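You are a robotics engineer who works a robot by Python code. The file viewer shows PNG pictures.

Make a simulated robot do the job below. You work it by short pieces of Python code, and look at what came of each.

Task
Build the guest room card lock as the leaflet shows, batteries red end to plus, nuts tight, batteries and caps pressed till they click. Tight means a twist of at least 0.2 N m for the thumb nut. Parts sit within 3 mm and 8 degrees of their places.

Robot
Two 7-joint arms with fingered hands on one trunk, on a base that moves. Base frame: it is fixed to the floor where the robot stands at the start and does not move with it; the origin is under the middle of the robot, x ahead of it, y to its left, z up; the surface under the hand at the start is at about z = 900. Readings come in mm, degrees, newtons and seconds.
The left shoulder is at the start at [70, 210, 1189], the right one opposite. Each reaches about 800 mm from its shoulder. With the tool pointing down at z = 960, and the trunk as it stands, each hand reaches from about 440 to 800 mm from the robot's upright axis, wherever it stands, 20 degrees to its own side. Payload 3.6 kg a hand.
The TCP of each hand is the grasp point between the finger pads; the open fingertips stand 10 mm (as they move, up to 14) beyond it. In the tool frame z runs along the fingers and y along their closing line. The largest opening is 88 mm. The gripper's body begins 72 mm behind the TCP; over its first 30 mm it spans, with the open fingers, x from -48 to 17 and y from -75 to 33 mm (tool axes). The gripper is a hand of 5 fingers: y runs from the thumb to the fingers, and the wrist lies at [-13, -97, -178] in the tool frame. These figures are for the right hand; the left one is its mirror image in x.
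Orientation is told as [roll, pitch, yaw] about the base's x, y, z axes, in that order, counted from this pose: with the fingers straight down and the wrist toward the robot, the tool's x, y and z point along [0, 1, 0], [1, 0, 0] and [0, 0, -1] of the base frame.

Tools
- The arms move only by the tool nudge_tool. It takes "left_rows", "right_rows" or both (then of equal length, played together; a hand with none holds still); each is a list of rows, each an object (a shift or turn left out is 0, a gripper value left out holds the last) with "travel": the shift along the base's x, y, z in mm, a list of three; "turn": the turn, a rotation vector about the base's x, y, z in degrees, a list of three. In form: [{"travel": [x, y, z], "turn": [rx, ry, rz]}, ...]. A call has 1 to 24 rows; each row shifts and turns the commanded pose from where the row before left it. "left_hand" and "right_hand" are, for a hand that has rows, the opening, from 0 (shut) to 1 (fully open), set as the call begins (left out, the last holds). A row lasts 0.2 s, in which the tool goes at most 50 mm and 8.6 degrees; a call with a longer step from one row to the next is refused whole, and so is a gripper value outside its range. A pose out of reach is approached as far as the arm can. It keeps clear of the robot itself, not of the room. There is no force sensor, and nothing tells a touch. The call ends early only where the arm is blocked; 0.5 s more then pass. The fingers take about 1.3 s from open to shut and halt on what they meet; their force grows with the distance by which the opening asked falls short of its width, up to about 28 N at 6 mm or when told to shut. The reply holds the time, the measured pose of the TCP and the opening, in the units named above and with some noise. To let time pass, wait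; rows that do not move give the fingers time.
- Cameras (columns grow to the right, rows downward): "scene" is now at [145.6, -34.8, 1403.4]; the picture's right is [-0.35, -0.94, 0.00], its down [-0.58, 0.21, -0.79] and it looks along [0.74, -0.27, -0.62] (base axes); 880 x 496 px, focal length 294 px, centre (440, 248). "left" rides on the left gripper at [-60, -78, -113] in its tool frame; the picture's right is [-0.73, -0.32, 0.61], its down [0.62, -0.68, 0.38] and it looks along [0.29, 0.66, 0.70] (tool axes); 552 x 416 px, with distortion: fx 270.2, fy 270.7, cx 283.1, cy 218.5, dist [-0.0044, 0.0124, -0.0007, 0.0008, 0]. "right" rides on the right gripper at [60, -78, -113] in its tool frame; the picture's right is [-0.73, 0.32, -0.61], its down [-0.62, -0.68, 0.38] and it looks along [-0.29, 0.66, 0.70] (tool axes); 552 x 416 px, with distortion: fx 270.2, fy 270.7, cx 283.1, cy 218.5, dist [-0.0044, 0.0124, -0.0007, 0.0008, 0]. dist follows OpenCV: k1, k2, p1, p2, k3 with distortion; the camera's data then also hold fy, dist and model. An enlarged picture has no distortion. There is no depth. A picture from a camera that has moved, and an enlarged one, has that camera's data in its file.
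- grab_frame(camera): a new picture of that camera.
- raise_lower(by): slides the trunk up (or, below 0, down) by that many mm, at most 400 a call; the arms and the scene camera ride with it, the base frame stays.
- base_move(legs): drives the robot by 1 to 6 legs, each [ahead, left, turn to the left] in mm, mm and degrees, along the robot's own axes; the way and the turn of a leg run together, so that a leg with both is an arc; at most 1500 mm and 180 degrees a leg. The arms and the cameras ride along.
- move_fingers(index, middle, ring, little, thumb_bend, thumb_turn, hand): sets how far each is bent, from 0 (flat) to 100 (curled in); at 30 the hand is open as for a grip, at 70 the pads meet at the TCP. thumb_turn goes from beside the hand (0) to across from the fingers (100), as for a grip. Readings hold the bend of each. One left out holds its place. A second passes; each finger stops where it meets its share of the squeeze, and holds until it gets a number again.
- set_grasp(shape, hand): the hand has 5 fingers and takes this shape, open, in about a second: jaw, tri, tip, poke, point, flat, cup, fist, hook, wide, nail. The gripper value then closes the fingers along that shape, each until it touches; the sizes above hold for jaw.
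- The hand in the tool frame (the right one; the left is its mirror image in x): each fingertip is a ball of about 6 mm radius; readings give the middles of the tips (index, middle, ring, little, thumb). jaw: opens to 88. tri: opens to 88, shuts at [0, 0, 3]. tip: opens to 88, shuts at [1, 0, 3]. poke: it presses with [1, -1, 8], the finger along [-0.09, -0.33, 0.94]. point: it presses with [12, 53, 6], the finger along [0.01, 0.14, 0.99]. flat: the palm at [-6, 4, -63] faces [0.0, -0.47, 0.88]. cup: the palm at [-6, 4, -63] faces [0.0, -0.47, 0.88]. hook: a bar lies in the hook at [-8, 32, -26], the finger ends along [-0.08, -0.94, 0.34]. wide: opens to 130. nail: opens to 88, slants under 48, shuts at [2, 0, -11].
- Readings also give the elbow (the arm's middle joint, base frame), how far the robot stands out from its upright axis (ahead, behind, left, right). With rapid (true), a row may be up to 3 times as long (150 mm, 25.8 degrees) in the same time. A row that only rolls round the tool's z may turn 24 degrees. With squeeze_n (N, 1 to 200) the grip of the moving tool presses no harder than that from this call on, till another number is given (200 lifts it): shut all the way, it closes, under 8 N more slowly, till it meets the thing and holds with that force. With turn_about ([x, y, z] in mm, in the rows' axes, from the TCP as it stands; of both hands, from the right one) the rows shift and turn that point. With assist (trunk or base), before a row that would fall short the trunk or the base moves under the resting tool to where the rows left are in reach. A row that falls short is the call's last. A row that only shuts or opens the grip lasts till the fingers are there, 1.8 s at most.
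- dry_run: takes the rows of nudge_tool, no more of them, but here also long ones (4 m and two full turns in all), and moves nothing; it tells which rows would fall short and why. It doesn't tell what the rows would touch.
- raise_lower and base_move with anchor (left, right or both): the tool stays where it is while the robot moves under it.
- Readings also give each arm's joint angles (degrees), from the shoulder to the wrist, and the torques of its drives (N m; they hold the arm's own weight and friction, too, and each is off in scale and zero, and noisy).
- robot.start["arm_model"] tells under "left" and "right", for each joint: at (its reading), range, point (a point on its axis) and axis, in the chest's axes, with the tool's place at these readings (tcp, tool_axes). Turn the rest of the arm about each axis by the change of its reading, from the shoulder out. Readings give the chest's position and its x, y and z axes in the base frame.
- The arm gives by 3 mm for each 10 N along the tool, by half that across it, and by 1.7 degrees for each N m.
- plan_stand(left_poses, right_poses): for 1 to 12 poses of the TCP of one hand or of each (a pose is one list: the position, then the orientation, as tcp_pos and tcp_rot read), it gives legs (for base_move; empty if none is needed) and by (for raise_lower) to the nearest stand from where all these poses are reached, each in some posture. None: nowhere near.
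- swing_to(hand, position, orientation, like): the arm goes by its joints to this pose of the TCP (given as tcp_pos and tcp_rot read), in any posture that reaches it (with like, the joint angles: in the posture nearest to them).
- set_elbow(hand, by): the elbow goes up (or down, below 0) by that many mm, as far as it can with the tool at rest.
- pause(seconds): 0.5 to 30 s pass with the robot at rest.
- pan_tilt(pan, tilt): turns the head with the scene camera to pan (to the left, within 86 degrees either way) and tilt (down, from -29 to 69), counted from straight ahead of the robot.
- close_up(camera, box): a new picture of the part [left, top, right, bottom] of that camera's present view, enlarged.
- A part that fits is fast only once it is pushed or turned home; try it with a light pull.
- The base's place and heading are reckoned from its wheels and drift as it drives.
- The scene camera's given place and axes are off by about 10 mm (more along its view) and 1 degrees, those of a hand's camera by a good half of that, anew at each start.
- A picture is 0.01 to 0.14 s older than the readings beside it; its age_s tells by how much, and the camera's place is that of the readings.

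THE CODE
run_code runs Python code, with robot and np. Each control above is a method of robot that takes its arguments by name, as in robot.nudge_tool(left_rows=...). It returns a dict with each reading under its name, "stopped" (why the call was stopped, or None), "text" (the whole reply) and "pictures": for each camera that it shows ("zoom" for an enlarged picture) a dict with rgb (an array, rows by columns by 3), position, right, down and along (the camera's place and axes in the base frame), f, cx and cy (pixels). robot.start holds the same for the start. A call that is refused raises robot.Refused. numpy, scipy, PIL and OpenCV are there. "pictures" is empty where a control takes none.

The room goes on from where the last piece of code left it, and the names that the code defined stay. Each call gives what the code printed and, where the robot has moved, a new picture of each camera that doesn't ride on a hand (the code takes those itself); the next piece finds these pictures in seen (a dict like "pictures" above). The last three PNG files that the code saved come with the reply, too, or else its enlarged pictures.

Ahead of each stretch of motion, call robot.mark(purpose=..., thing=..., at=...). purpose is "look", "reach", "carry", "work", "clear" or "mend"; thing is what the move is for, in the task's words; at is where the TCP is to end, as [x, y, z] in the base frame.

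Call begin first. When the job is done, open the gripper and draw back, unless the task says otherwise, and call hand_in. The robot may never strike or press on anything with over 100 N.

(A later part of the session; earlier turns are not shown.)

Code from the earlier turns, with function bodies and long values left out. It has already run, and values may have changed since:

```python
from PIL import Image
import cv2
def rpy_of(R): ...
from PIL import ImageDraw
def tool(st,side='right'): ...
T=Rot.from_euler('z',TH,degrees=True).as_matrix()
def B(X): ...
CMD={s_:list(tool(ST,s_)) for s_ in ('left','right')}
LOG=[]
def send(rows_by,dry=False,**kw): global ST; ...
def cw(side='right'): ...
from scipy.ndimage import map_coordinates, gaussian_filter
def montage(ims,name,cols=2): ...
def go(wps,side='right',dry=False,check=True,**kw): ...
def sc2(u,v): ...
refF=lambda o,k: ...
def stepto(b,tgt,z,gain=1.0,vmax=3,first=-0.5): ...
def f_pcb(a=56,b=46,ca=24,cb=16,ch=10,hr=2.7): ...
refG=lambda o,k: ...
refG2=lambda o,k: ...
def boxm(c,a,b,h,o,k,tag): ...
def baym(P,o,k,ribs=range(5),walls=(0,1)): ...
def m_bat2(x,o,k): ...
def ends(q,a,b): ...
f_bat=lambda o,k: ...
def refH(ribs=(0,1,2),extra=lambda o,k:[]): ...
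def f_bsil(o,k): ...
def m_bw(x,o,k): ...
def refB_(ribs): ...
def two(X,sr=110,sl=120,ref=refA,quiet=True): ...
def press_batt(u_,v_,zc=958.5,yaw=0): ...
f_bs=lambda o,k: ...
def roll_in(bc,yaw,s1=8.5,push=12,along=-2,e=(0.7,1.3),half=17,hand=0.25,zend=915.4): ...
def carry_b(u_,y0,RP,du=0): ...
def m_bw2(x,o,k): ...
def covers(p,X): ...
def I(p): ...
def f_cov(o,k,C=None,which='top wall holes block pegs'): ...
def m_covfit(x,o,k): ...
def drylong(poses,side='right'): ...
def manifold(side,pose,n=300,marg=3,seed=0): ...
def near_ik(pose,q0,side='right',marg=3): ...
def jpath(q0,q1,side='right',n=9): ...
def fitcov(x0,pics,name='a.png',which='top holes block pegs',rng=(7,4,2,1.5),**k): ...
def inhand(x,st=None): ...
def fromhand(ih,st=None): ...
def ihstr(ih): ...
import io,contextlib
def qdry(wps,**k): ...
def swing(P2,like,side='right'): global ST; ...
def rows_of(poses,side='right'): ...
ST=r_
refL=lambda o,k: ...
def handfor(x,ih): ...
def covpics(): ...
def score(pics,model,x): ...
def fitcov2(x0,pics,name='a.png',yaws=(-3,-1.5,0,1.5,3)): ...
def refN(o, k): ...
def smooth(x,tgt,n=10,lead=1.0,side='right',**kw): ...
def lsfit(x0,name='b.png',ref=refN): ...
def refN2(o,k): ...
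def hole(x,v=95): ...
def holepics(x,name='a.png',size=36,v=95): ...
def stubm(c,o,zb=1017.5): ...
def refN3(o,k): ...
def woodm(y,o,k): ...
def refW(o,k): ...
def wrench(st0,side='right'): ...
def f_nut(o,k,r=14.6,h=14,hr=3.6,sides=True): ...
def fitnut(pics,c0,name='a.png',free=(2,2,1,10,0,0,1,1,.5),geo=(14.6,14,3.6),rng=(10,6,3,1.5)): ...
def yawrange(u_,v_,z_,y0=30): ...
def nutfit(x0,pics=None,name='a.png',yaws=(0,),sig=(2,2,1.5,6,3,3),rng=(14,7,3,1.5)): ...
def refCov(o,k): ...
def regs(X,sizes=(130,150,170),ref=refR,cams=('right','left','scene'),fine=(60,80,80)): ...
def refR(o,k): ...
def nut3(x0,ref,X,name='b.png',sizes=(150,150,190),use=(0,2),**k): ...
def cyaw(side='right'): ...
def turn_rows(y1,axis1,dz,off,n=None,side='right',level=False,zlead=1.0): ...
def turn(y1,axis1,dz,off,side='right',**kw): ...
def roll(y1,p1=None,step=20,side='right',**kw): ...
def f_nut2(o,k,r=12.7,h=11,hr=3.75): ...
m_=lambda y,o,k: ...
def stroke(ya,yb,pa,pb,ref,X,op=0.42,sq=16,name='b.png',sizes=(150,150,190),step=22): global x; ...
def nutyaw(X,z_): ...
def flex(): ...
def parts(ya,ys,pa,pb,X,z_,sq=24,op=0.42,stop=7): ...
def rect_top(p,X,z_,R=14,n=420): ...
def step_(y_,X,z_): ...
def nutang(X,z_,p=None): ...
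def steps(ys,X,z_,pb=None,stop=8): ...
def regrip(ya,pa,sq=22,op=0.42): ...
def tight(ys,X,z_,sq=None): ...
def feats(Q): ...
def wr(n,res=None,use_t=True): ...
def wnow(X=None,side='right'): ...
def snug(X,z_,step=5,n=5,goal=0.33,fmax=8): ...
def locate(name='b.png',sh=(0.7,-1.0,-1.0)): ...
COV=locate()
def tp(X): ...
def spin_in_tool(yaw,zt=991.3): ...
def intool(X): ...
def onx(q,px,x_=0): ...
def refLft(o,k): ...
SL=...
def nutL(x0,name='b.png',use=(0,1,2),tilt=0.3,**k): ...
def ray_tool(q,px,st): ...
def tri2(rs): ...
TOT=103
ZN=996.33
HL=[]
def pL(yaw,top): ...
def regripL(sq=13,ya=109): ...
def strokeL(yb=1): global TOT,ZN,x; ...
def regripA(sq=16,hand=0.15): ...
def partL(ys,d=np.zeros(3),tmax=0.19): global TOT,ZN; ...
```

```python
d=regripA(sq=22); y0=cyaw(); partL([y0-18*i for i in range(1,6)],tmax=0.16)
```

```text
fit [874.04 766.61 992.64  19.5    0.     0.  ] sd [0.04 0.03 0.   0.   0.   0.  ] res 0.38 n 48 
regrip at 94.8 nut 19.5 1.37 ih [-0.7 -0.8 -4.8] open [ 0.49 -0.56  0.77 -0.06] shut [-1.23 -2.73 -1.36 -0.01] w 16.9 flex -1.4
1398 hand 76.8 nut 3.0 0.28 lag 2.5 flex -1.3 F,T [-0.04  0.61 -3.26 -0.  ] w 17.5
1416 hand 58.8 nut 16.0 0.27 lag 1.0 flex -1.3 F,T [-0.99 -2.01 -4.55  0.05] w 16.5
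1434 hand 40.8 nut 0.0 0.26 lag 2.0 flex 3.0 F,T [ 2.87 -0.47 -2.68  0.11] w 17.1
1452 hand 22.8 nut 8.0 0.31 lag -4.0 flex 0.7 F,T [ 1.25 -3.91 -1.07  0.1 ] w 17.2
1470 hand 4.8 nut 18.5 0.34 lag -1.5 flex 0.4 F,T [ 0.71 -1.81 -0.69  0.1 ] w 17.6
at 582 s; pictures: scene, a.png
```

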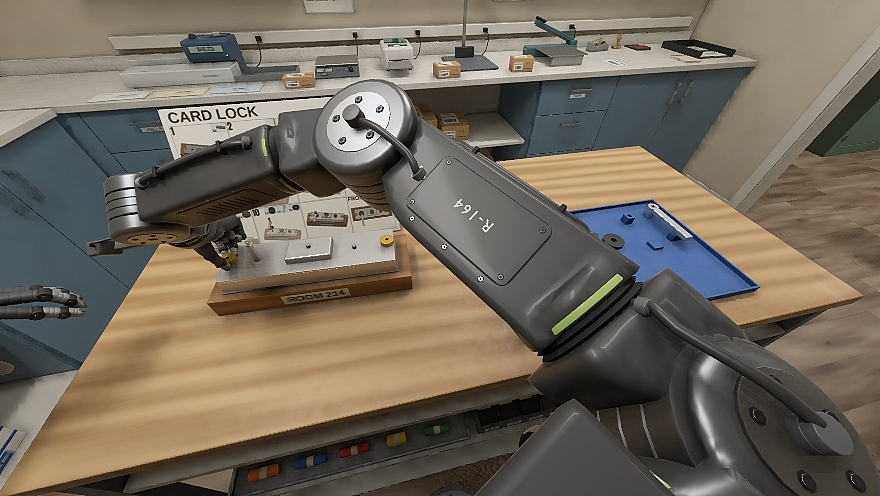

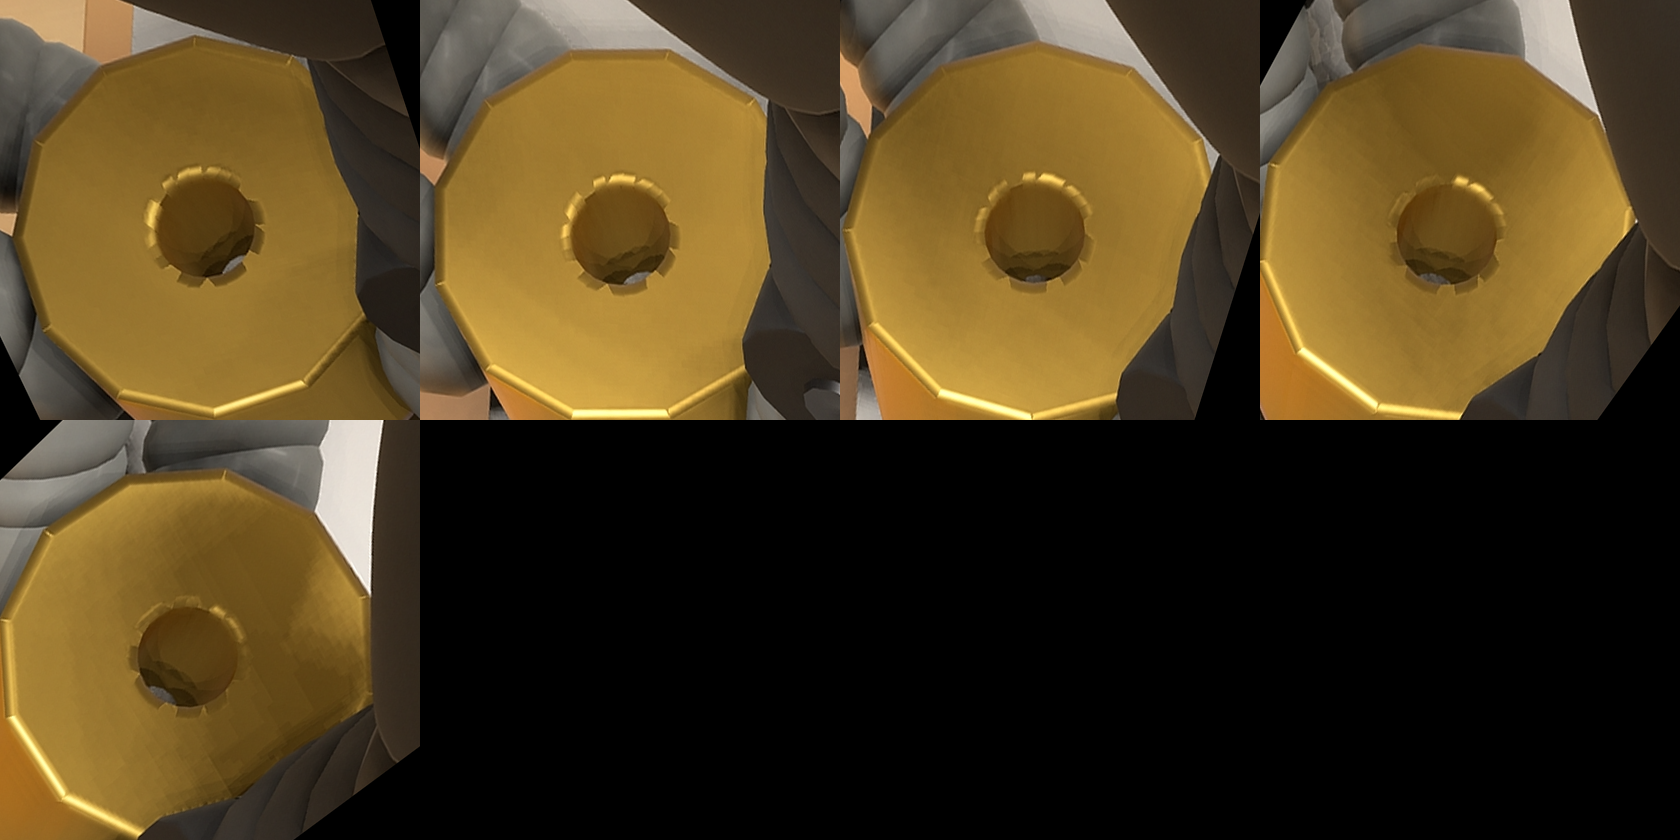

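```python
d=regripA(sq=22); y0=cyaw(); partL([y0-12*i for i in range(1,8)],tmax=0.16)
```

```text
fit [874.31 766.02 992.39  19.     0.     0.  ] sd [0.03 0.02 0.   0.   0.   0.  ] res 0.41 n 82 
regrip at 94.3 nut 19.0 0.29 ih [-0.4 -1.6 -5.3] open [ 0.57 -0.2  -0.14 -0.03] shut [-0.55 -2.19 -1.08 -0.05] w 20.4 flex 1.3
1482 hand 82.3 nut 12.0 0.32 lag 5.0 flex 5.4 F,T [ 1.24 -1.46  0.65  0.09] w 16.2
1494 hand 70.3 nut 24.5 0.43 lag -5.5 flex 1.0 F,T [ 0.14 -3.21  2.95  0.06] w 16.8
1506 hand 58.3 nut 16.0 0.31 lag 3.5 flex 4.1 F,T [ 0.38 -2.52  0.29  0.1 ] w 16.8
1518 hand 46.3 nut 5.0 0.24 lag 1.0 flex 3.6 F,T [-0.37  0.73 -0.23  0.1 ] w 16.8
1530 hand 34.3 nut 21.5 0.33 lag -1.5 flex -0.2 F,T [-1.45 -0.74  0.59  0.14] w 16.6
1542 hand 22.3 nut 12.5 0.31 lag 3.0 flex 1.8 F,T [-1.66 -1.07  2.43  0.2 ] w 16.6
at 593 s; pictures: scene, a.png
```

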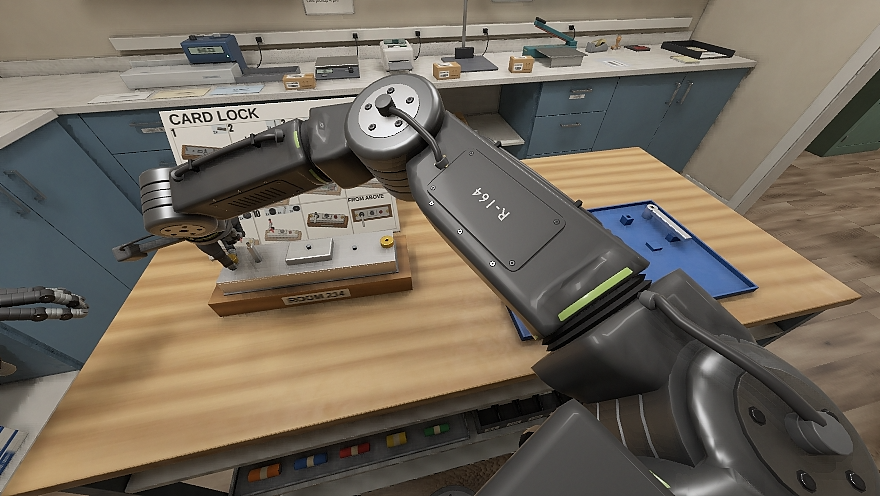

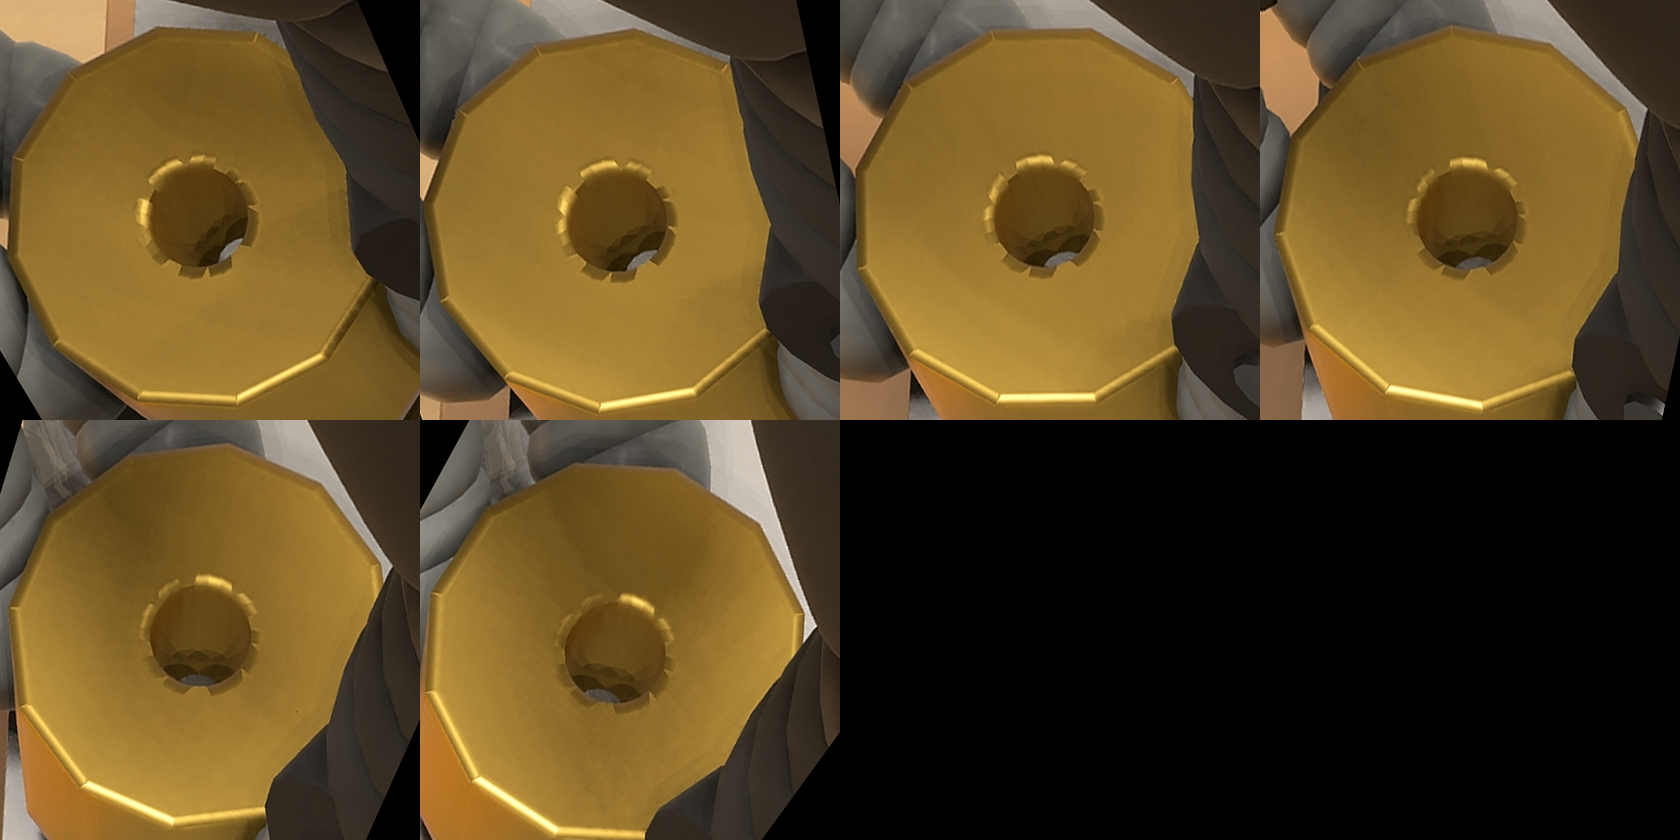

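```python
def snugL(n,step=5,goal=0.37):
    a0,s,p_=nutang(SL,ZN); ims=[]
    for i in range(n):
        if cyaw()-step<-1: print('end of range'); break
        w_=wnow(); roll(cyaw()-step,cw()+np.r_[np.clip(w_[:2]*0.12,-.5,.5),0],step=8); a1,s,p_=nutang(SL,ZN); ims.append(rect_top(p_,SL,ZN)); w_=wnow(SL)
        print('hand',round(cyaw(),1),'nut',a1,s,'moved',(a1-a0+20)%30-20,'flex',round(flex(),1),'F,T',w_,'w',ST['right_gripper_width'],[ST['right_fingertips'][i] for i in (0,1,4)],'yawerr',round(rpy_of(T.T@tool(ST)[1])[2]-cyaw(),2)); a0=a1
        if w_[3]>=goal or np.hypot(*w_[:2])>8 or s>2.5 or flex()>10: break
    montage(ims,'a.png',4)
snugL(4)
```

```text
hand 17.3 nut 8.5 0.2 moved -4.0 flex 4.0 F,T [0.24 0.83 2.94 0.18] w 17.3 [[8.3, 15.8, 2.7], [-7.9, 15.7, 3.4], [-1.0, -15.6, 2.2]] yawerr 0.1
hand 12.3 nut 4.0 0.25 moved -4.5 flex 3.5 F,T [-0.58  1.83  3.31  0.24] w 17.3 [[6.8, 15.1, 2.6], [-6.8, 15.2, 3.3], [-1.0, -15.6, 2.2]] yawerr 0.2
hand 7.3 nut 3.0 0.15 moved -1.0 flex 5.3 F,T [0.07 1.85 2.89 0.17] w 17.2 [[6.8, 15.1, 2.6], [-6.8, 15.2, 3.3], [-1.8, -14.4, 2.8]] yawerr 0.3
hand 2.3 nut 27.0 0.31 moved -6.0 flex 3.4 F,T [-0.9   0.22  3.26  0.3 ] w 17.0 [[8.1, 14.7, 3.4], [-8.2, 15.8, 2.6], [-1.0, -14.8, 2.3]] yawerr 0.6
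at 597 s; pictures: scene, a.png
```

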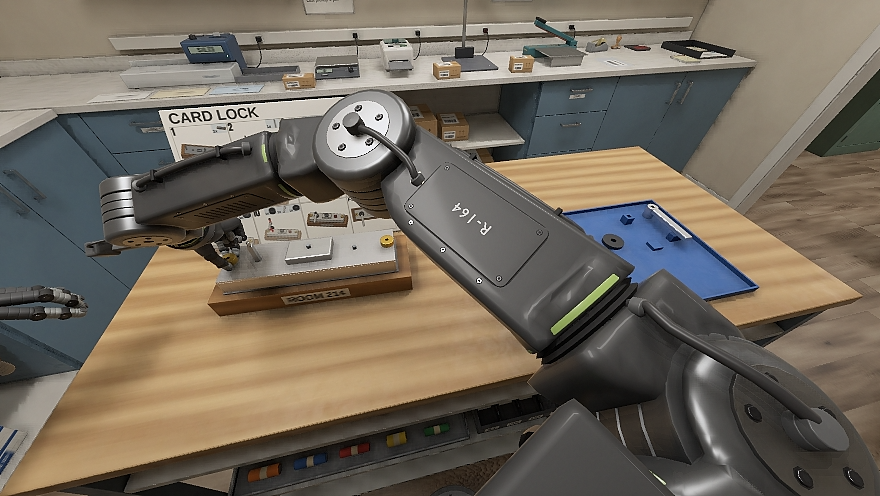

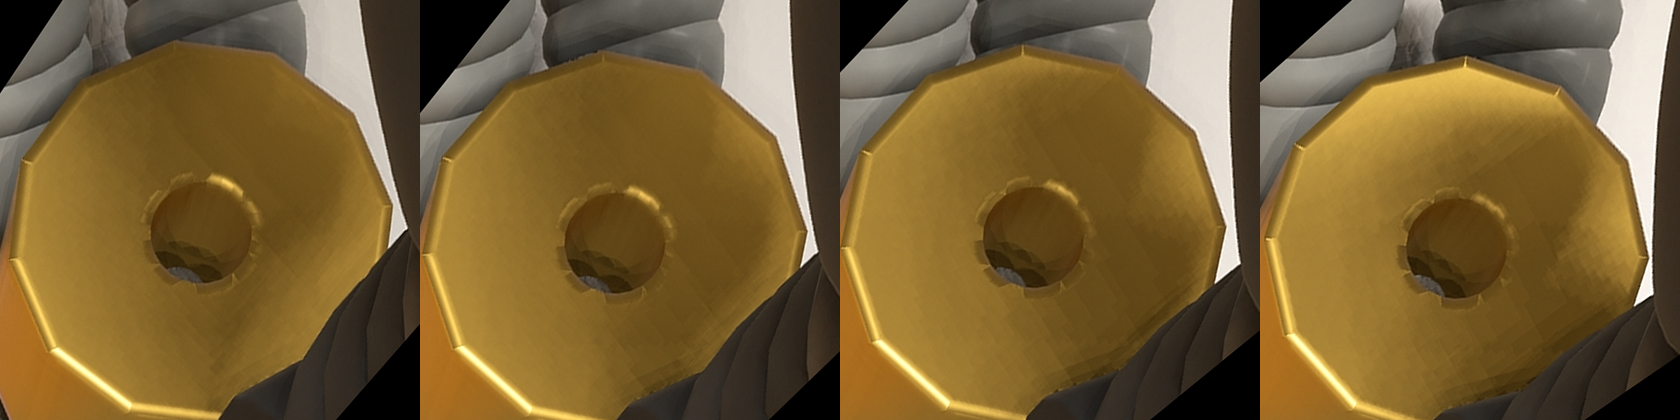

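```python
print([(r_['clock'],round(rpy_of(T.T@R_)[2]),round(rpy_of(T.T@tool(r_)[1])[2]-rpy_of(T.T@R_)[2],1),r_['right_gripper_width']) for s_,p_,R_,r_ in LOG if s_=='right' and r_['clock']>560 and rpy_of(T.T@R_)[2]<50])
ZN=992.35
go([tuple(cw())],hand=0.36,quiet=True); a,s,p_=nutang(SL,ZN); print('released: nut',a,s,wnow(),'yawerr',round(rpy_of(T.T@tool(ST)[1])[2]-cyaw(),2))
ya=(a+15.3-30)%30+30; roll(ya,pL(ya,ZN-0.2),step=20)
xn=nutfit([SL[0],SL[1],ZN,a,0,0],sig=(3,3,0,0,0,0),name=None); ih=inhand(xn)[0]; d=np.clip((T.T@CMD['right'][1])@np.r_[ih[:2]-[0.0,0.2],0]*0.6,-1,1); c=cw()
go([(c[0]+d[0],c[1]+d[1],c[2])],hand=0.15,sq=24,quiet=True); print('regrip',round(ya,1),ih.round(1),wnow(SL),'yawerr',round(rpy_of(T.T@tool(ST)[1])[2]-cyaw(),2))
snugL(4,step=5,goal=0.36)
```

```text
[(561.7, 3, np.float64(0.0), 18.9), (563.4, 3, np.float64(0.0), 32.2), (569.1, 33, np.float64(-0.1), 16.8), (570.2, 4, np.float64(0.1), 16.9), (571.9, 4, np.float64(0.1), 30.0), (579.4, 41, np.float64(0.1), 17.1), (580.7, 23, np.float64(0.1), 17.2), (581.9, 5, np.float64(0.3), 17.6), (584.0, 5, np.float64(0.2), 32.6), (590.6, 46, np.float64(0.3), 16.8), (591.6, 34, np.float64(0.2), 16.6), (592.6, 22, np.float64(0.3), 16.6), (593.6, 17, np.float64(0.1), 17.3), (594.5, 12, np.float64(0.2), 17.3), (595.6, 7, np.float64(0.3), 17.2), (596.5, 2, np.float64(0.6), 17.0)]
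released: nut 27.5 0.35 [-0.47 -0.34  2.69  0.02] yawerr 0.2
fit [874.16 766.88 992.35  27.5    0.     0.  ] sd [0.03 0.02 0.   0.   0.   0.  ] res 0.4 n 86 
regrip 42.8 [-1.  -1.1 -5.1] [-0.99 -0.96  1.17  0.01] yawerr 0.1
hand 37.8 nut 27.5 0.74 moved 0.0 flex 1.0 F,T [-1.22  2.5   0.68  0.1 ] w 16.2 [[6.3, 12.8, 3.8], [-7.6, 14.7, 3.4], [-0.5, -16.0, 2.4]] yawerr 0.3
hand 32.8 nut 27.5 0.68 moved 0.0 flex 5.9 F,T [-0.5   1.57 -0.05  0.17] w 16.3 [[8.5, 12.8, 4.6], [-7.7, 15.6, 3.2], [-1.7, -16.5, 2.3]] yawerr 0.4
hand 27.8 nut 28.5 2.81 moved 1.0 flex -6.7 F,T [-0.42  6.75 -0.79  0.15] w 16.3 [[6.8, 12.1, 3.1], [-8.9, 15.5, 3.2], [2.6, -15.0, 2.0]] yawerr 0.3
at 604 s; pictures: scene, a.png
```

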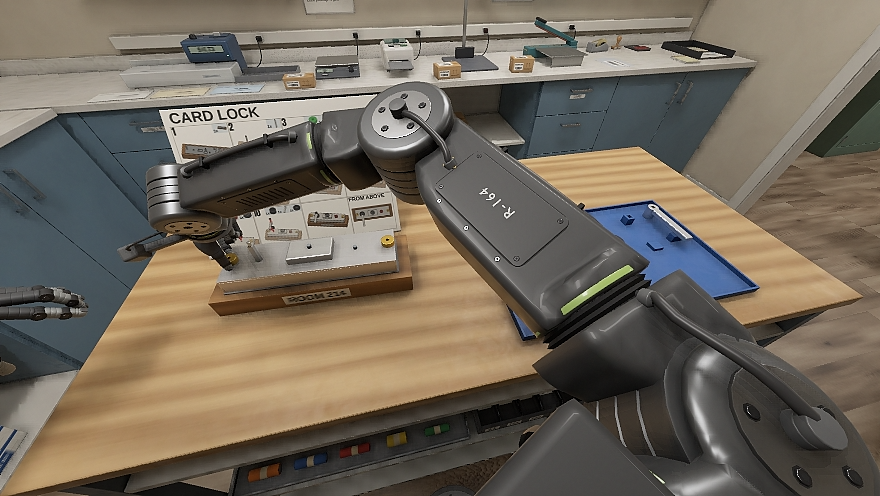

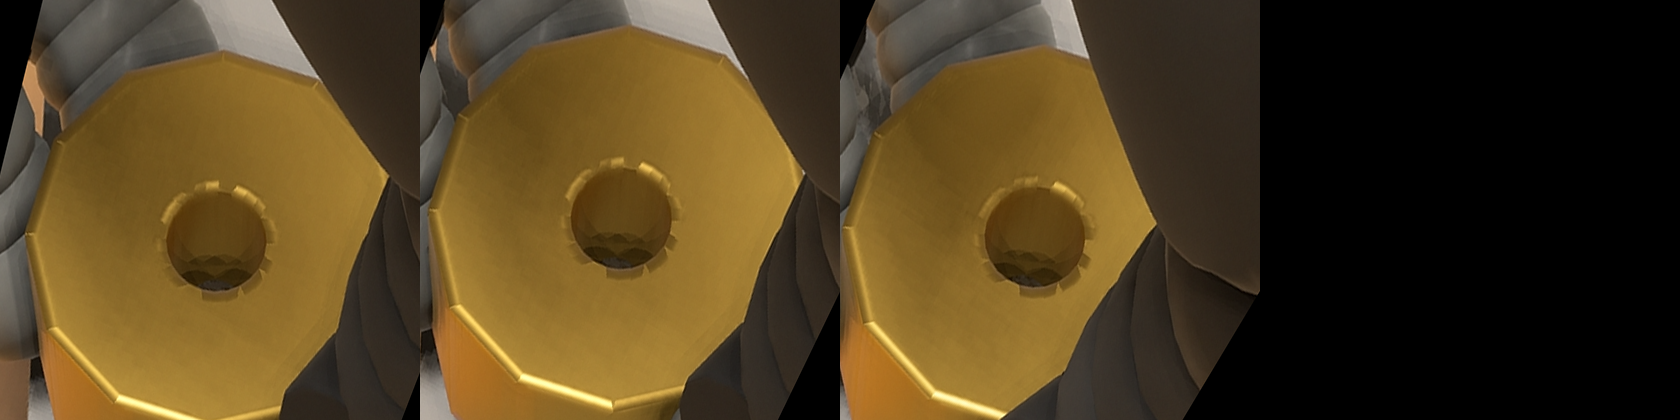

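```python
go([tuple(cw())],hand=0.36,quiet=True); a,s,p_=nutang(SL,ZN); print('released: nut',a,s,wnow())
ya=(a+23-40)%30+40; roll(ya,pL(ya,ZN-0.4),step=20)
xn=nutfit([SL[0],SL[1],ZN,a,0,0],sig=(3,3,0,0,0,0),name=None); ih=inhand(xn)[0]; d=np.clip((T.T@CMD['right'][1])@np.r_[ih[:2]-[-0.3,-0.3],0]*0.6,-1,1); c=cw()
go([(c[0]+d[0],c[1]+d[1],c[2])],hand=0.10,sq=200,quiet=True); print('regrip',round(ya,1),ih.round(1),wnow(SL),'flex',round(flex(),1),[ST['right_fingertips'][i] for i in (0,1,4)],'yawerr',round(rpy_of(T.T@tool(ST)[1])[2]-cyaw(),2))
def snug2(X,z_,n,step=5,goal=0.37,ymin=-1):
    a0,s,p_=nutang(X,z_); ims=[]; rel0=(cyaw()-a0)%30; lag=0
    for i in range(n):
        if cyaw()-step<ymin: print('end of range'); break
        w_=wnow(); roll(cyaw()-step,cw()+np.r_[np.clip(w_[:2]*0.1,-.4,.4),0],step=8); a1,s,p_=nutang(X,z_); ims.append(rect_top(p_,X,z_)); w_=wnow(X); mv=(a1-a0+20)%30-20; lag+=step+mv
        print('hand',round(cyaw(),1),'nut',a1,s,'moved',mv,'rel',round(rel0-lag,1),'flex',round(flex(),1),'F,T',w_,'w',ST['right_gripper_width'],[ST['right_fingertips'][i] for i in (0,1,4)],'yawerr',round(rpy_of(T.T@tool(ST)[1])[2]-cyaw(),2)); a0=a1
        if w_[3]>=goal or np.hypot(*w_[:2])>8 or s>2.5 or rel0-lag<4.5: break
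    montage(ims,'a.png',4)
snug2(SL,ZN,7)
```

```text
released: nut 27.5 0.76 [-0.01 -0.55  0.54  0.02]
fit [874.08 767.19 992.35  27.5    0.     0.  ] sd [0.03 0.03 0.   0.   0.   0.  ] res 0.44 n 77 
regrip 50.5 [-2.6 -0.5 -4.8] [-3.29 -3.71 -0.16  0.02] flex -1.1 [[7.9, 13.7, 1.8], [-7.7, 15.4, 3.4], [1.2, -16.0, 2.2]] yawerr 0.0
hand 45.5 nut 27.0 0.56 moved -0.5 rel 18.5 flex -1.9 F,T [-5.84 -0.97 -0.07  0.07] w 15.8 [[7.1, 13.0, 3.1], [-10.4, 13.4, 2.0], [-0.2, -15.8, 2.0]] yawerr 0.4
hand 40.5 nut 27.5 0.17 moved 0.5 rel 13.0 flex 4.0 F,T [-4.82 -5.1  -2.27  0.01] w 13.6 [[13.2, 10.3, 2.3], [-12.4, 8.8, 1.2], [-0.8, -14.8, 1.7]] yawerr -0.3
hand 35.5 nut 17.5 0.2 moved -10.0 rel 18.0 flex 13.2 F,T [ 5.26 -4.49  0.24  0.14] w 14.5 [[6.5, 13.7, 3.1], [-7.5, 12.8, 2.3], [-5.9, -15.4, 1.5]] yawerr -0.2
hand 30.5 nut 18.0 0.2 moved 0.5 rel 12.5 flex 14.9 F,T [ 5.7  -7.95 -0.99  0.13] w 13.8 [[11.9, 13.3, 2.7], [-7.8, 10.1, 2.4], [-4.1, -14.0, 0.5]] yawerr 0.1
at 612 s; pictures: scene, a.png
```

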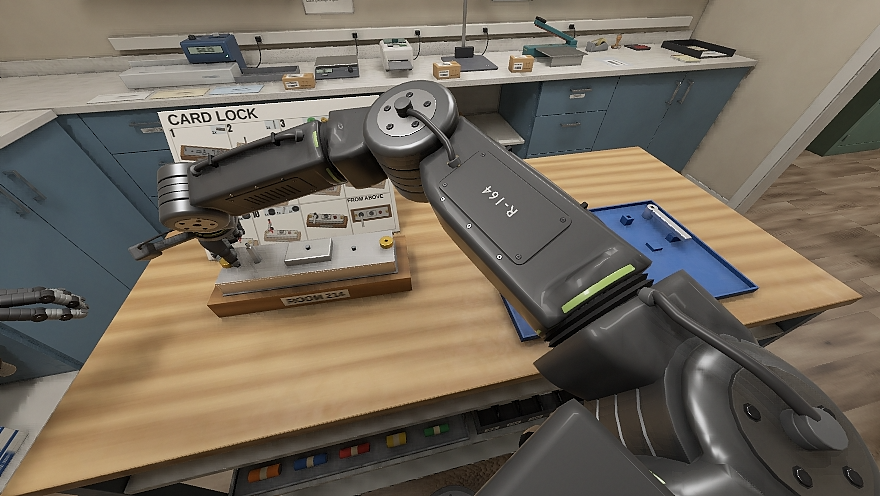

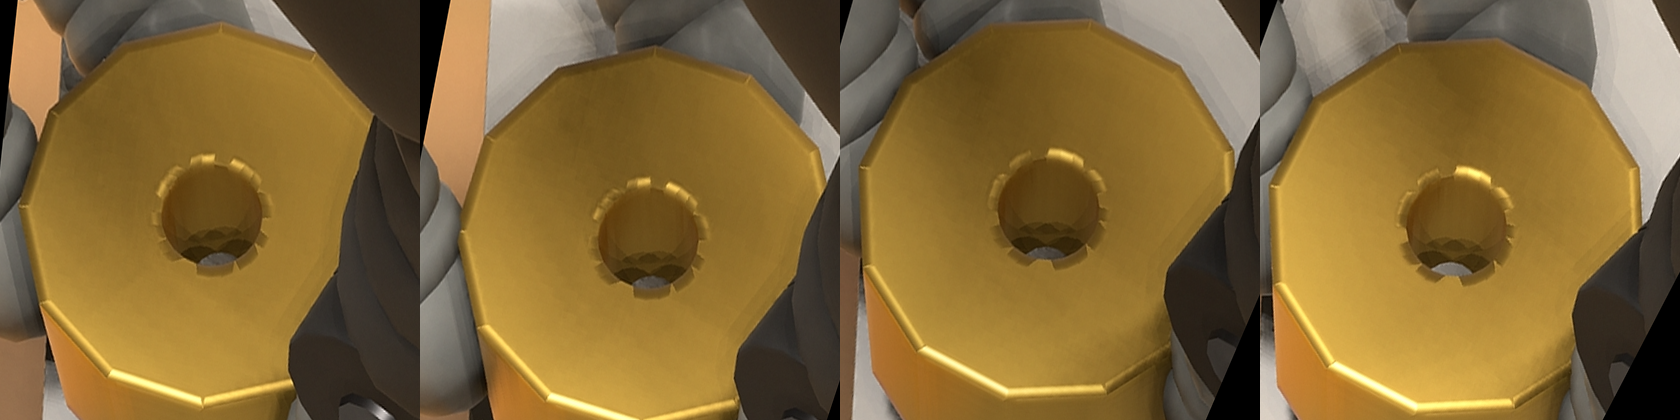

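```python
M=np.asarray(Image.open('a.png').convert('RGB')).astype(np.float32)
cs=[(211,214),(648,234),(1049,207),(1457,223)]
def unwrap(im,c,r0=44,r1=68):
    th=np.radians(np.arange(0,360,0.25)); rr=np.arange(r0,r1,0.25)
    X_=(c[0]-np.sin(th)[None]*rr[:,None]).astype(np.float32); Y_=(c[1]-np.cos(th)[None]*rr[:,None]).astype(np.float32)   # counter-clockwise from +u
    u=cv2.remap(im,X_,Y_,cv2.INTER_CUBIC).mean(2); bg=gaussian_filter(u[-12:].mean(0),40,mode='wrap'); return np.clip(128+(u/bg-1)*330,0,255)
U=[unwrap(M,c) for c in cs]
im=Image.fromarray(np.concatenate([np.r_[u,np.zeros((4,u.shape[1]))] for u in U]).astype(np.uint8)).convert('RGB'); d=ImageDraw.Draw(im)
for a in range(0,360,30): d.line([(a*4,0),(a*4,8)],fill=(255,0,0)); d.text((a*4+2,8),str(a),fill=(255,0,0))
im.save('b.png')
def prof(u): g=np.abs(np.gradient(gaussian_filter(u[30:60].mean(0),2,mode='wrap'))); g=gaussian_filter(np.sqrt(g),3,mode='wrap'); return g-g.mean()
for i,j in ((0,1),(1,2),(1,3),(0,3),(2,3)):
    a,b=prof(U[i]),prof(U[j]); cc=np.array([np.dot(np.roll(a,int(s*4)),b) for s in range(-70,71)])/np.linalg.norm(a)/np.linalg.norm(b); print(i,j,'best',np.arange(-70,71)[cc.argmax()],cc.max().round(2),'at -10,+20,-40:',cc[60].round(2),cc[90].round(2),cc[30].round(2))
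Image.fromarray(np.concatenate([M[c[1]-75:c[1]+75,c[0]-75:c[0]+75] for c in cs],1).astype(np.uint8)).resize((1680,420),Image.BICUBIC).save('c.png')
```

```text
0 1 best 0 0.48 at -10,+20,-40: -0.14 -0.14 -0.01
1 2 best 21 0.56 at -10,+20,-40: 0.29 0.55 0.12
1 3 best 20 0.56 at -10,+20,-40: 0.28 0.56 0.08
0 3 best 19 0.48 at -10,+20,-40: 0.17 0.45 0.04
2 3 best 0 0.84 at -10,+20,-40: -0.15 -0.16 0.02
at 612 s; pictures: b.png, c.png
```

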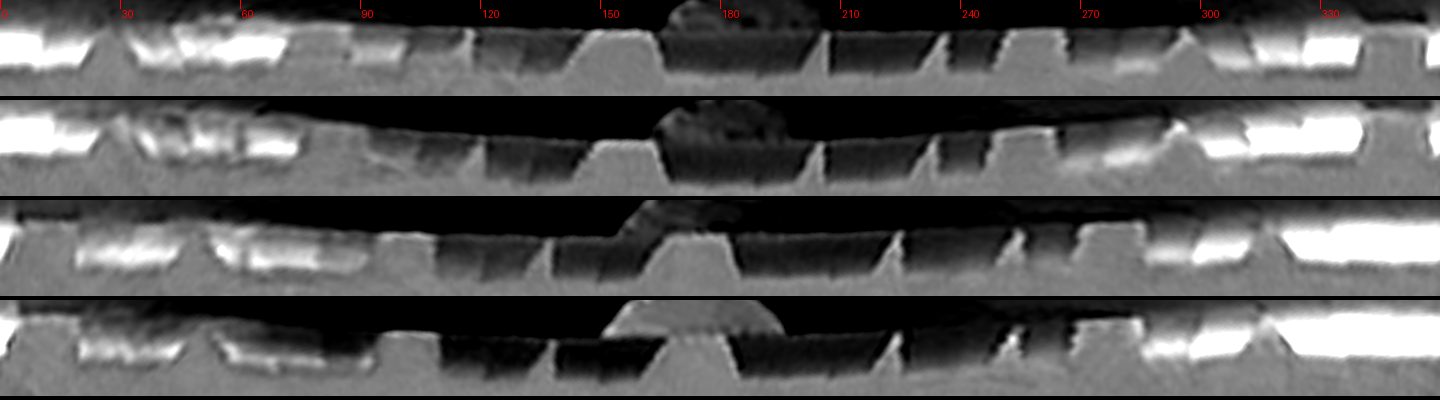

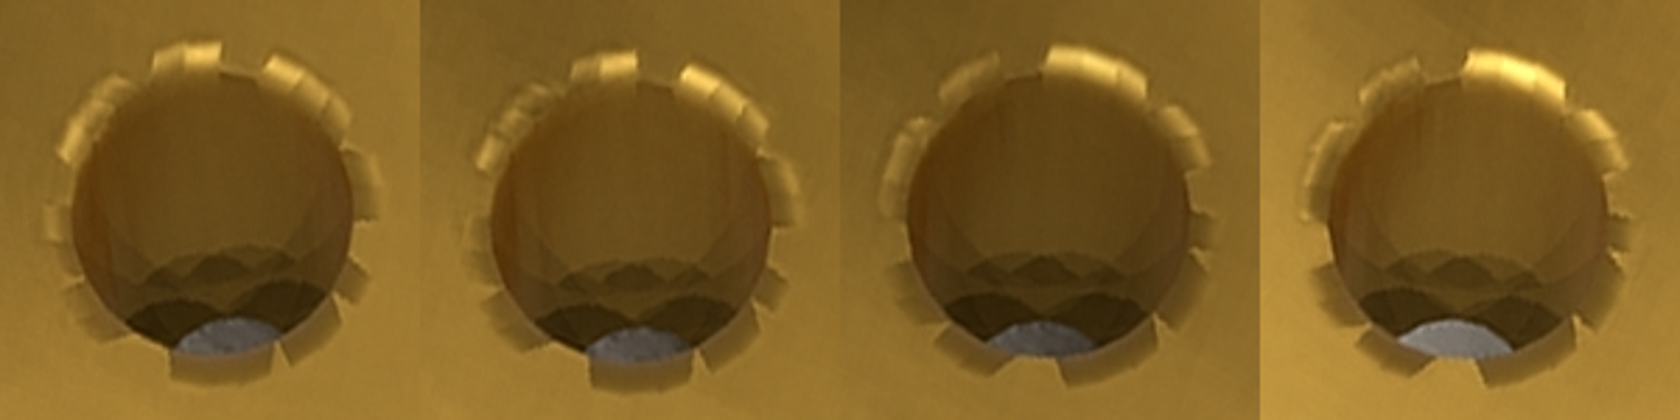

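```python
r1=robot.grab_frame(camera='right'); print([k for k in r1], r1['text'][:300])
r2=robot.dry_run(right_rows=[{'travel':[0,0,0]}]); print([k for k in r2])
```

```text
['stopped', 'text', 'taken', 'pictures'] taken
['stopped', 'text', 'every row is in reach', 'right fingertips at the last pose, as now bent (base frame)', 'pictures']
at 612 s; pictures: scene
```

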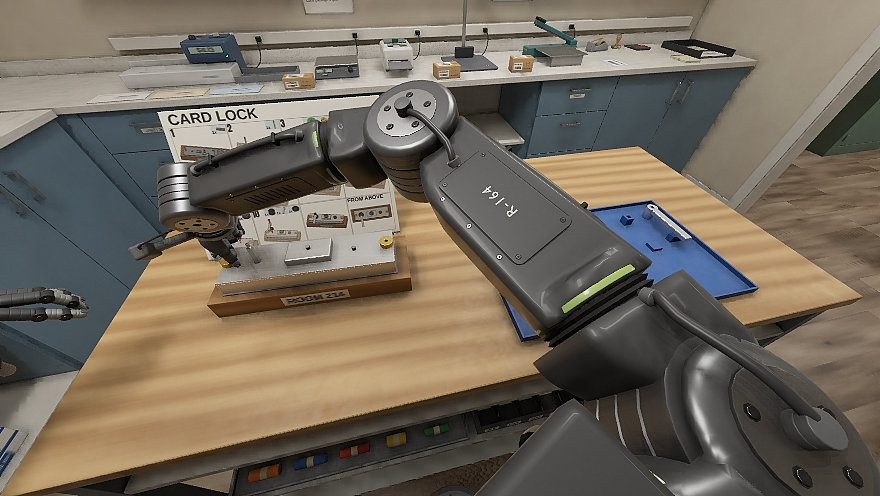

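```python
robot.mark(purpose="mend",thing="the second thumb nut",at=B([874.4,764,988]).tolist())
def holec(im):
    g=gaussian_filter(im.mean(2),1.5); th=np.radians(np.arange(0,360,4)); best=None
    def sc(cx,cy,r=50):
        a=map_coordinates(g,[cy+np.sin(th)*(r-3),cx+np.cos(th)*(r-3)],order=1,mode='nearest'); b=map_coordinates(g,[cy+np.sin(th)*(r+3),cx+np.cos(th)*(r+3)],order=1,mode='nearest'); return np.clip(b-a,-5,15).sum()
    c=max(((sc(cx,cy),cx,cy) for cx in range(150,272,3) for cy in range(150,272,3))); c=max(((sc(c[1]+i*.5,c[2]+j*.5),c[1]+i*.5,c[2]+j*.5) for i in range(-6,7) for j in range(-6,7))); return c[1:]
PREF=prof(U[1])+np.roll(prof(U[2]),-80)+np.roll(prof(U[3]),-80)+prof(U[0]); AREF=-2.5
def absang(X,z_,guess,pref=None,aref=None):
    a,s,p_=nutang(X,z_); im=rect_top(p_,X,z_); m=np.asarray(im).astype(np.float32); b=prof(unwrap(m,holec(m))); pref=PREF if pref is None else pref; aref=AREF if aref is None else aref
    sh=np.arange(guess-aref-45,guess-aref+45,0.25); cc=np.array([np.dot(np.roll(pref,int(round(t*4))),b) for t in sh])/np.linalg.norm(pref)/np.linalg.norm(b); A=aref+sh[cc.argmax()]
    return round(A,1),round(cc.max(),2),round(A+(a-A+15)%30-15,1),s,im
go([tuple(cw())],hand=0.36,sq=21,quiet=True); r_=absang(SL,ZN,17.5); print('released',r_[:4],wnow()); A=r_[2]
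ya=(A+19-55)%30+55; roll(ya,pL(ya,ZN-0.4),step=20)
xn=nutfit([SL[0],SL[1],ZN,A,0,0],sig=(3,3,0,0,0,0),name=None); ih=inhand(xn)[0]; d=np.clip((T.T@CMD['right'][1])@np.r_[ih[:2]-[0.1,-0.5],0]*0.75,-1.5,1.5); c=cw()
go([(c[0]+d[0],c[1]+d[1],c[2])],hand=0.15,sq=21,quiet=True); print('regrip',round(ya,1),ih.round(1),wnow(SL),'flex',round(flex(),1),[ST['right_fingertips'][i] for i in (0,1,4)],'yawerr',round(rpy_of(T.T@tool(ST)[1])[2]-cyaw(),2))
def snug3(X,z_,steps_,A,goal=0.37,ymin=-1,relmin=4.5,**k):
    ims=[]
    for step in steps_:
        if cyaw()-step<ymin: print('end of range'); break
        w_=wnow(); roll(cyaw()-step,cw()+np.r_[np.clip(w_[:2]*0.1,-.4,.4),0],step=6); r_=absang(X,z_,A-step/2,**k); ims.append(r_[4]); w_=wnow(X); A=r_[2] if r_[3]<2 else r_[0]; rel_=(cyaw()-A+3)%30-3
        print('hand',round(cyaw(),1),'nut',r_[:4],'rel',round(rel_,1),'flex',round(flex(),1),'F,T',w_,'w',ST['right_gripper_width'],[ST['right_fingertips'][i] for i in (0,1,4)],'yawerr',round(rpy_of(T.T@tool(ST)[1])[2]-cyaw(),2))
        if w_[3]>=goal or np.hypot(*w_[:2])>7 or rel_<relmin or abs(flex())>11: break
    montage(ims,'a.png',4); return A
A=snug3(SL,ZN,[10,8,6,5,5,4,4],A)
```

```text
released (np.float64(16.8), np.float32(0.74), np.float64(16.5), np.float64(0.23)) [ 0.18 -0.2   0.55  0.03]
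fit [873.45 766.71 992.35  16.5    0.     0.  ] sd [0.03 0.02 0.   0.   0.   0.  ] res 0.47 n 89 
regrip 65.5 [-0.7 -1.3 -5.1] [-0.07 -2.   -0.84 -0.01] flex 2.5 [[8.6, 13.1, 3.4], [-7.3, 14.2, 3.7], [0.1, -16.3, 2.2]] yawerr 0.0
hand 55.5 nut (np.float64(15.0), np.float32(0.74), np.float64(15.5), np.float64(0.21)) rel 10.0 flex 6.2 F,T [-3.87 -0.35 -0.89  0.13] w 16.3 [[8.6, 13.1, 3.4], [-8.2, 14.3, 3.1], [-2.0, -16.1, 1.6]] yawerr 0.2
hand 47.5 nut (np.float64(7.5), np.float32(0.75), np.float64(7.0), np.float64(0.21)) rel 10.5 flex 5.8 F,T [-1.74  0.98 -1.57  0.19] w 16.5 [[8.6, 13.1, 3.4], [-5.9, 16.1, 3.6], [-0.7, -16.2, 1.6]] yawerr 0.3
hand 41.5 nut (np.float64(2.2), np.float32(0.81), np.float64(2.5), np.float64(0.24)) rel 9.0 flex 5.8 F,T [-1.39  1.14 -0.08  0.15] w 17.2 [[8.6, 13.1, 3.4], [-5.9, 16.1, 3.6], [-0.7, -16.2, 1.6]] yawerr 0.3
hand 36.5 nut (np.float64(-1.2), np.float32(0.78), np.float64(-1.5), np.float64(0.32)) rel 8.0 flex 5.8 F,T [ 0.02 -0.13 -0.82  0.18] w 16.5 [[8.6, 13.1, 3.4], [-5.9, 16.1, 3.6], [-0.7, -16.2, 1.6]] yawerr 0.4
hand 31.5 nut (np.float64(-4.8), np.float32(0.76), np.float64(-5.0), np.float64(0.38)) rel 6.5 flex 5.0 F,T [-2.72 -0.96 -0.41  0.25] w 16.4 [[8.6, 13.1, 3.4], [-5.9, 16.1, 3.6], [-0.3, -17.0, 2.6]] yawerr 0.5
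hand 27.5 nut (np.float64(-5.5), np.float32(0.61), np.float64(-5.5), np.float64(2.9)) rel 3.0 flex -7.9 F,T [-0.18  4.85 -0.73  0.14] w 16.4 [[7.9, 12.2, 2.8], [-5.9, 16.1, 3.6], [5.2, -14.2, 1.9]] yawerr 0.3
at 623 s; pictures: scene, a.png
```

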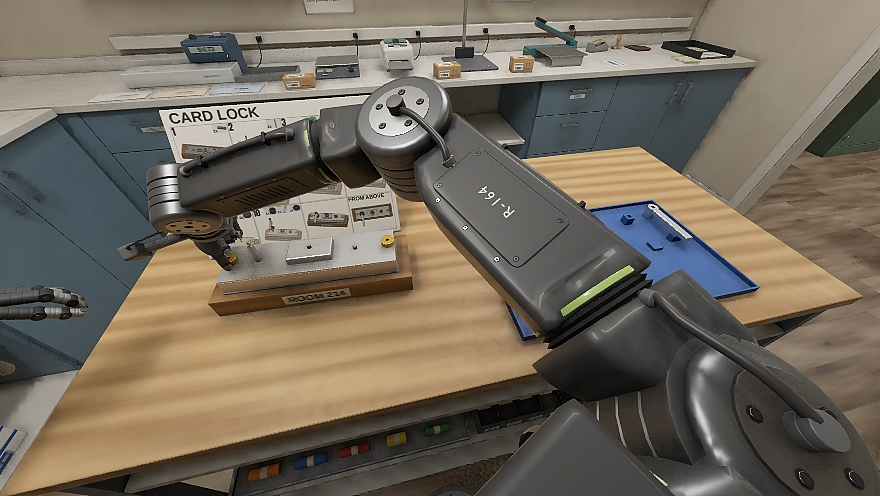

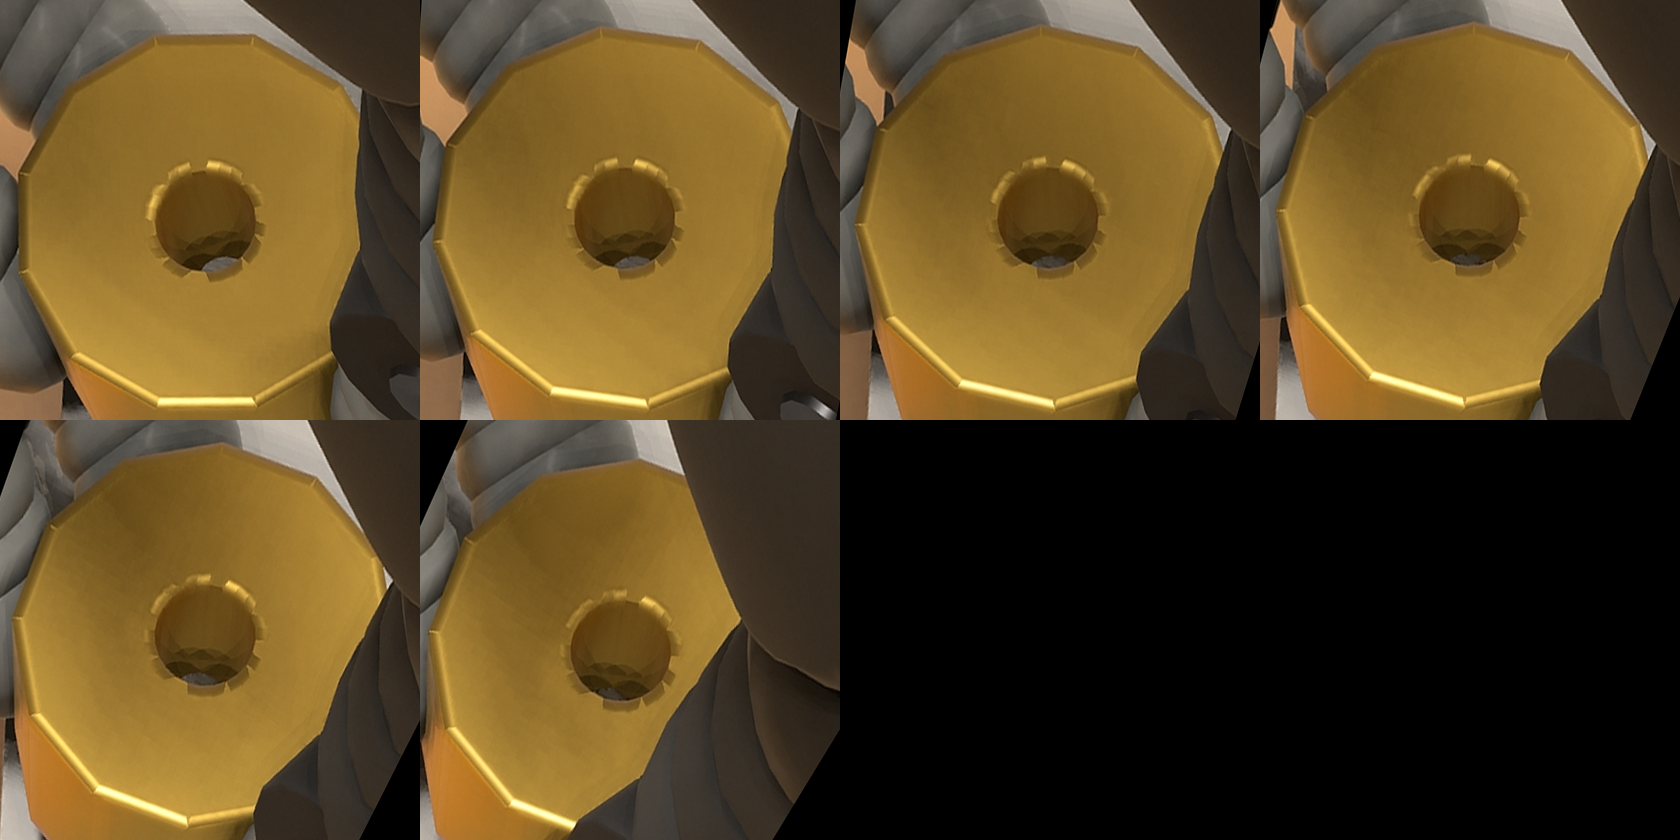

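```python
def twist(X,z_,A,pfun,sq=23,push=1.0,rel0=21,sweep=20,ylo=25,rows=3,**k):
    go([tuple(cw())],hand=0.36,sq=sq,quiet=True); r_=absang(X,z_,A,**k); A=r_[2]; print('released',r_[:4],wnow())
    ya=(A+rel0-ylo)%30+ylo; roll(ya,pfun(ya),step=20)
    with contextlib.redirect_stdout(io.StringIO()): xn=nutfit([X[0],X[1],z_,A,0,0],sig=(3,3,0,0,0,0),name=None)
    ih=inhand(xn)[0]; Rw=T.T@CMD['right'][1]; d=np.clip(Rw@np.r_[ih[:2]-[0.1,-0.5],0]*0.75,-1.5,1.5); c=cw()
    go([(c[0]+d[0],c[1]+d[1],c[2])],hand=0.15,sq=sq,quiet=True); print('regrip',round(ya,1),ih.round(1),wnow(X),'flex',round(flex(),1),'w',ST['right_gripper_width'])
    ax=-CMD['right'][1][:,2]; pv=B(Rw[:,1]*push)*[1,1,0]
    send({'right':[{'travel':(pv*(0.7,0.3,0,0,0,0)[i]).tolist(),'turn':(-ax*sweep/rows).tolist()} for i in range(rows)]})
    r_=absang(X,z_,A-5,**k); w_=wnow(X); Rw=T.T@CMD['right'][1]
    print('hand',round(cyaw(),1),'nut',r_[:4],'rel',round((cyaw()-r_[0]+3)%30-3,1),'flex',round(flex(),1),'F,T',w_,'F tool',(w_[:3]@Rw).round(1),'w',ST['right_gripper_width'],[ST['right_fingertips'][i] for i in (0,1,4)],'yawerr',round(rpy_of(T.T@tool(ST)[1])[2]-cyaw(),2))
    r_[4].save('a.png'); return r_[2] if r_[3]<2 else r_[0]
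A=twist(SL,ZN,A,lambda y_:pL(y_,ZN-0.4),sq=23,push=1.2,rel0=20,sweep=21)
```

```text
released (np.float64(-5.0), np.float32(0.82), np.float64(-5.0), np.float64(0.35)) [-0.11 -0.37  0.53  0.01]
regrip 45.0 [-2.3 -0.8 -4.2] [-1.81 -1.16  0.06  0.09] flex -0.2 w 21.5
hand 24.0 nut (np.float64(-6.0), np.float32(0.77), np.float64(-6.0), np.float64(0.18)) rel -0.0 flex 9.6 F,T [-5.18  0.99 -1.27  0.24] F tool [ 3.  -4.3  1.3] w 17.5 [[8.0, 12.7, 2.9], [-7.7, 14.6, 3.3], [-3.6, -16.4, 0.9]] yawerr 0.3
at 628 s; pictures: scene, a.png
```

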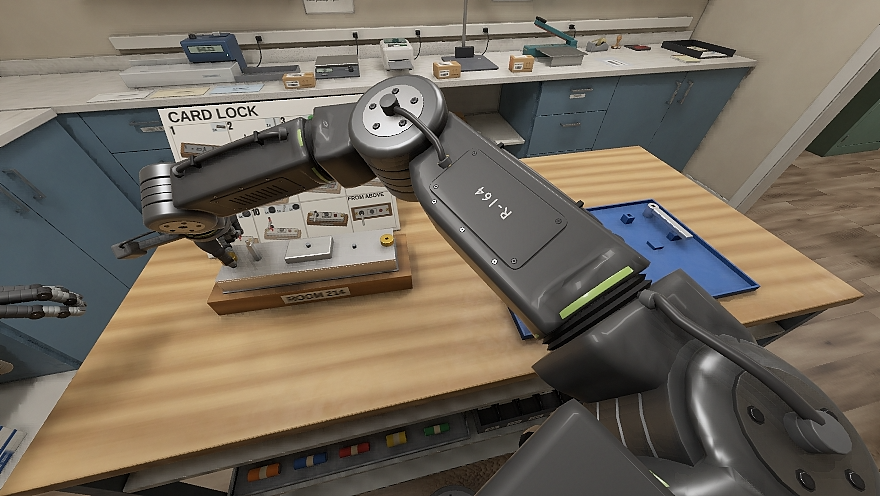

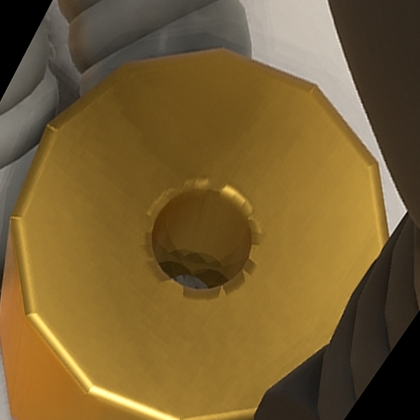

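```python
def more(X,z_,A,sweep,push=0,rows=1,**k):
    ax=-CMD['right'][1][:,2]; Rw=T.T@CMD['right'][1]; pv=B(Rw[:,1]*push)*[1,1,0]
    send({'right':[{'travel':(pv/rows).tolist(),'turn':(-ax*sweep/rows).tolist()} for i in range(rows)]})
    r_=absang(X,z_,A-3,**k); w_=wnow(X); Rw=T.T@CMD['right'][1]
    print('hand',round(cyaw(),1),'nut',r_[:4],'rel',round((cyaw()-r_[0]+10)%30-10,1),'flex',round(flex(),1),'F,T',w_,'F tool',(w_[:3]@Rw).round(1),'w',ST['right_gripper_width'],[ST['right_fingertips'][i] for i in (0,1,4)],'yawerr',round(rpy_of(T.T@tool(ST)[1])[2]-cyaw(),2))
    r_[4].save('a.png'); return (r_[2] if r_[3]<2 else r_[0]),w_
for i in range(3):
    A,w_=more(SL,ZN,A,6,push=0.4 if i==0 else 0)
    if w_[3]>0.36 or w_[3]<0.17 or np.hypot(*w_[:2])>10 or flex()<-2 or flex()>14: break
```

```text
hand 18.0 nut (np.float64(-11.5), np.float32(0.76), np.float64(-12.0), np.float64(0.27)) rel -0.5 flex 7.7 F,T [-5.23 -1.4  -0.21  0.35] F tool [ 0.3 -5.4  0.2] w 16.0 [[8.0, 12.7, 2.9], [-7.6, 13.2, 3.0], [-2.7, -16.0, 1.6]] yawerr 0.4
hand 12.0 nut (np.float64(-11.5), np.float32(0.75), np.float64(-11.5), np.float64(0.22)) rel -6.5 flex 2.9 F,T [-3.31 -8.51 -0.64  0.15] F tool [-7.6 -5.   0.6] w 16.6 [[7.6, 14.4, 3.4], [-8.4, 11.9, 2.0], [-1.1, -17.5, 2.0]] yawerr 0.3
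at 630 s; pictures: scene, a.png
```

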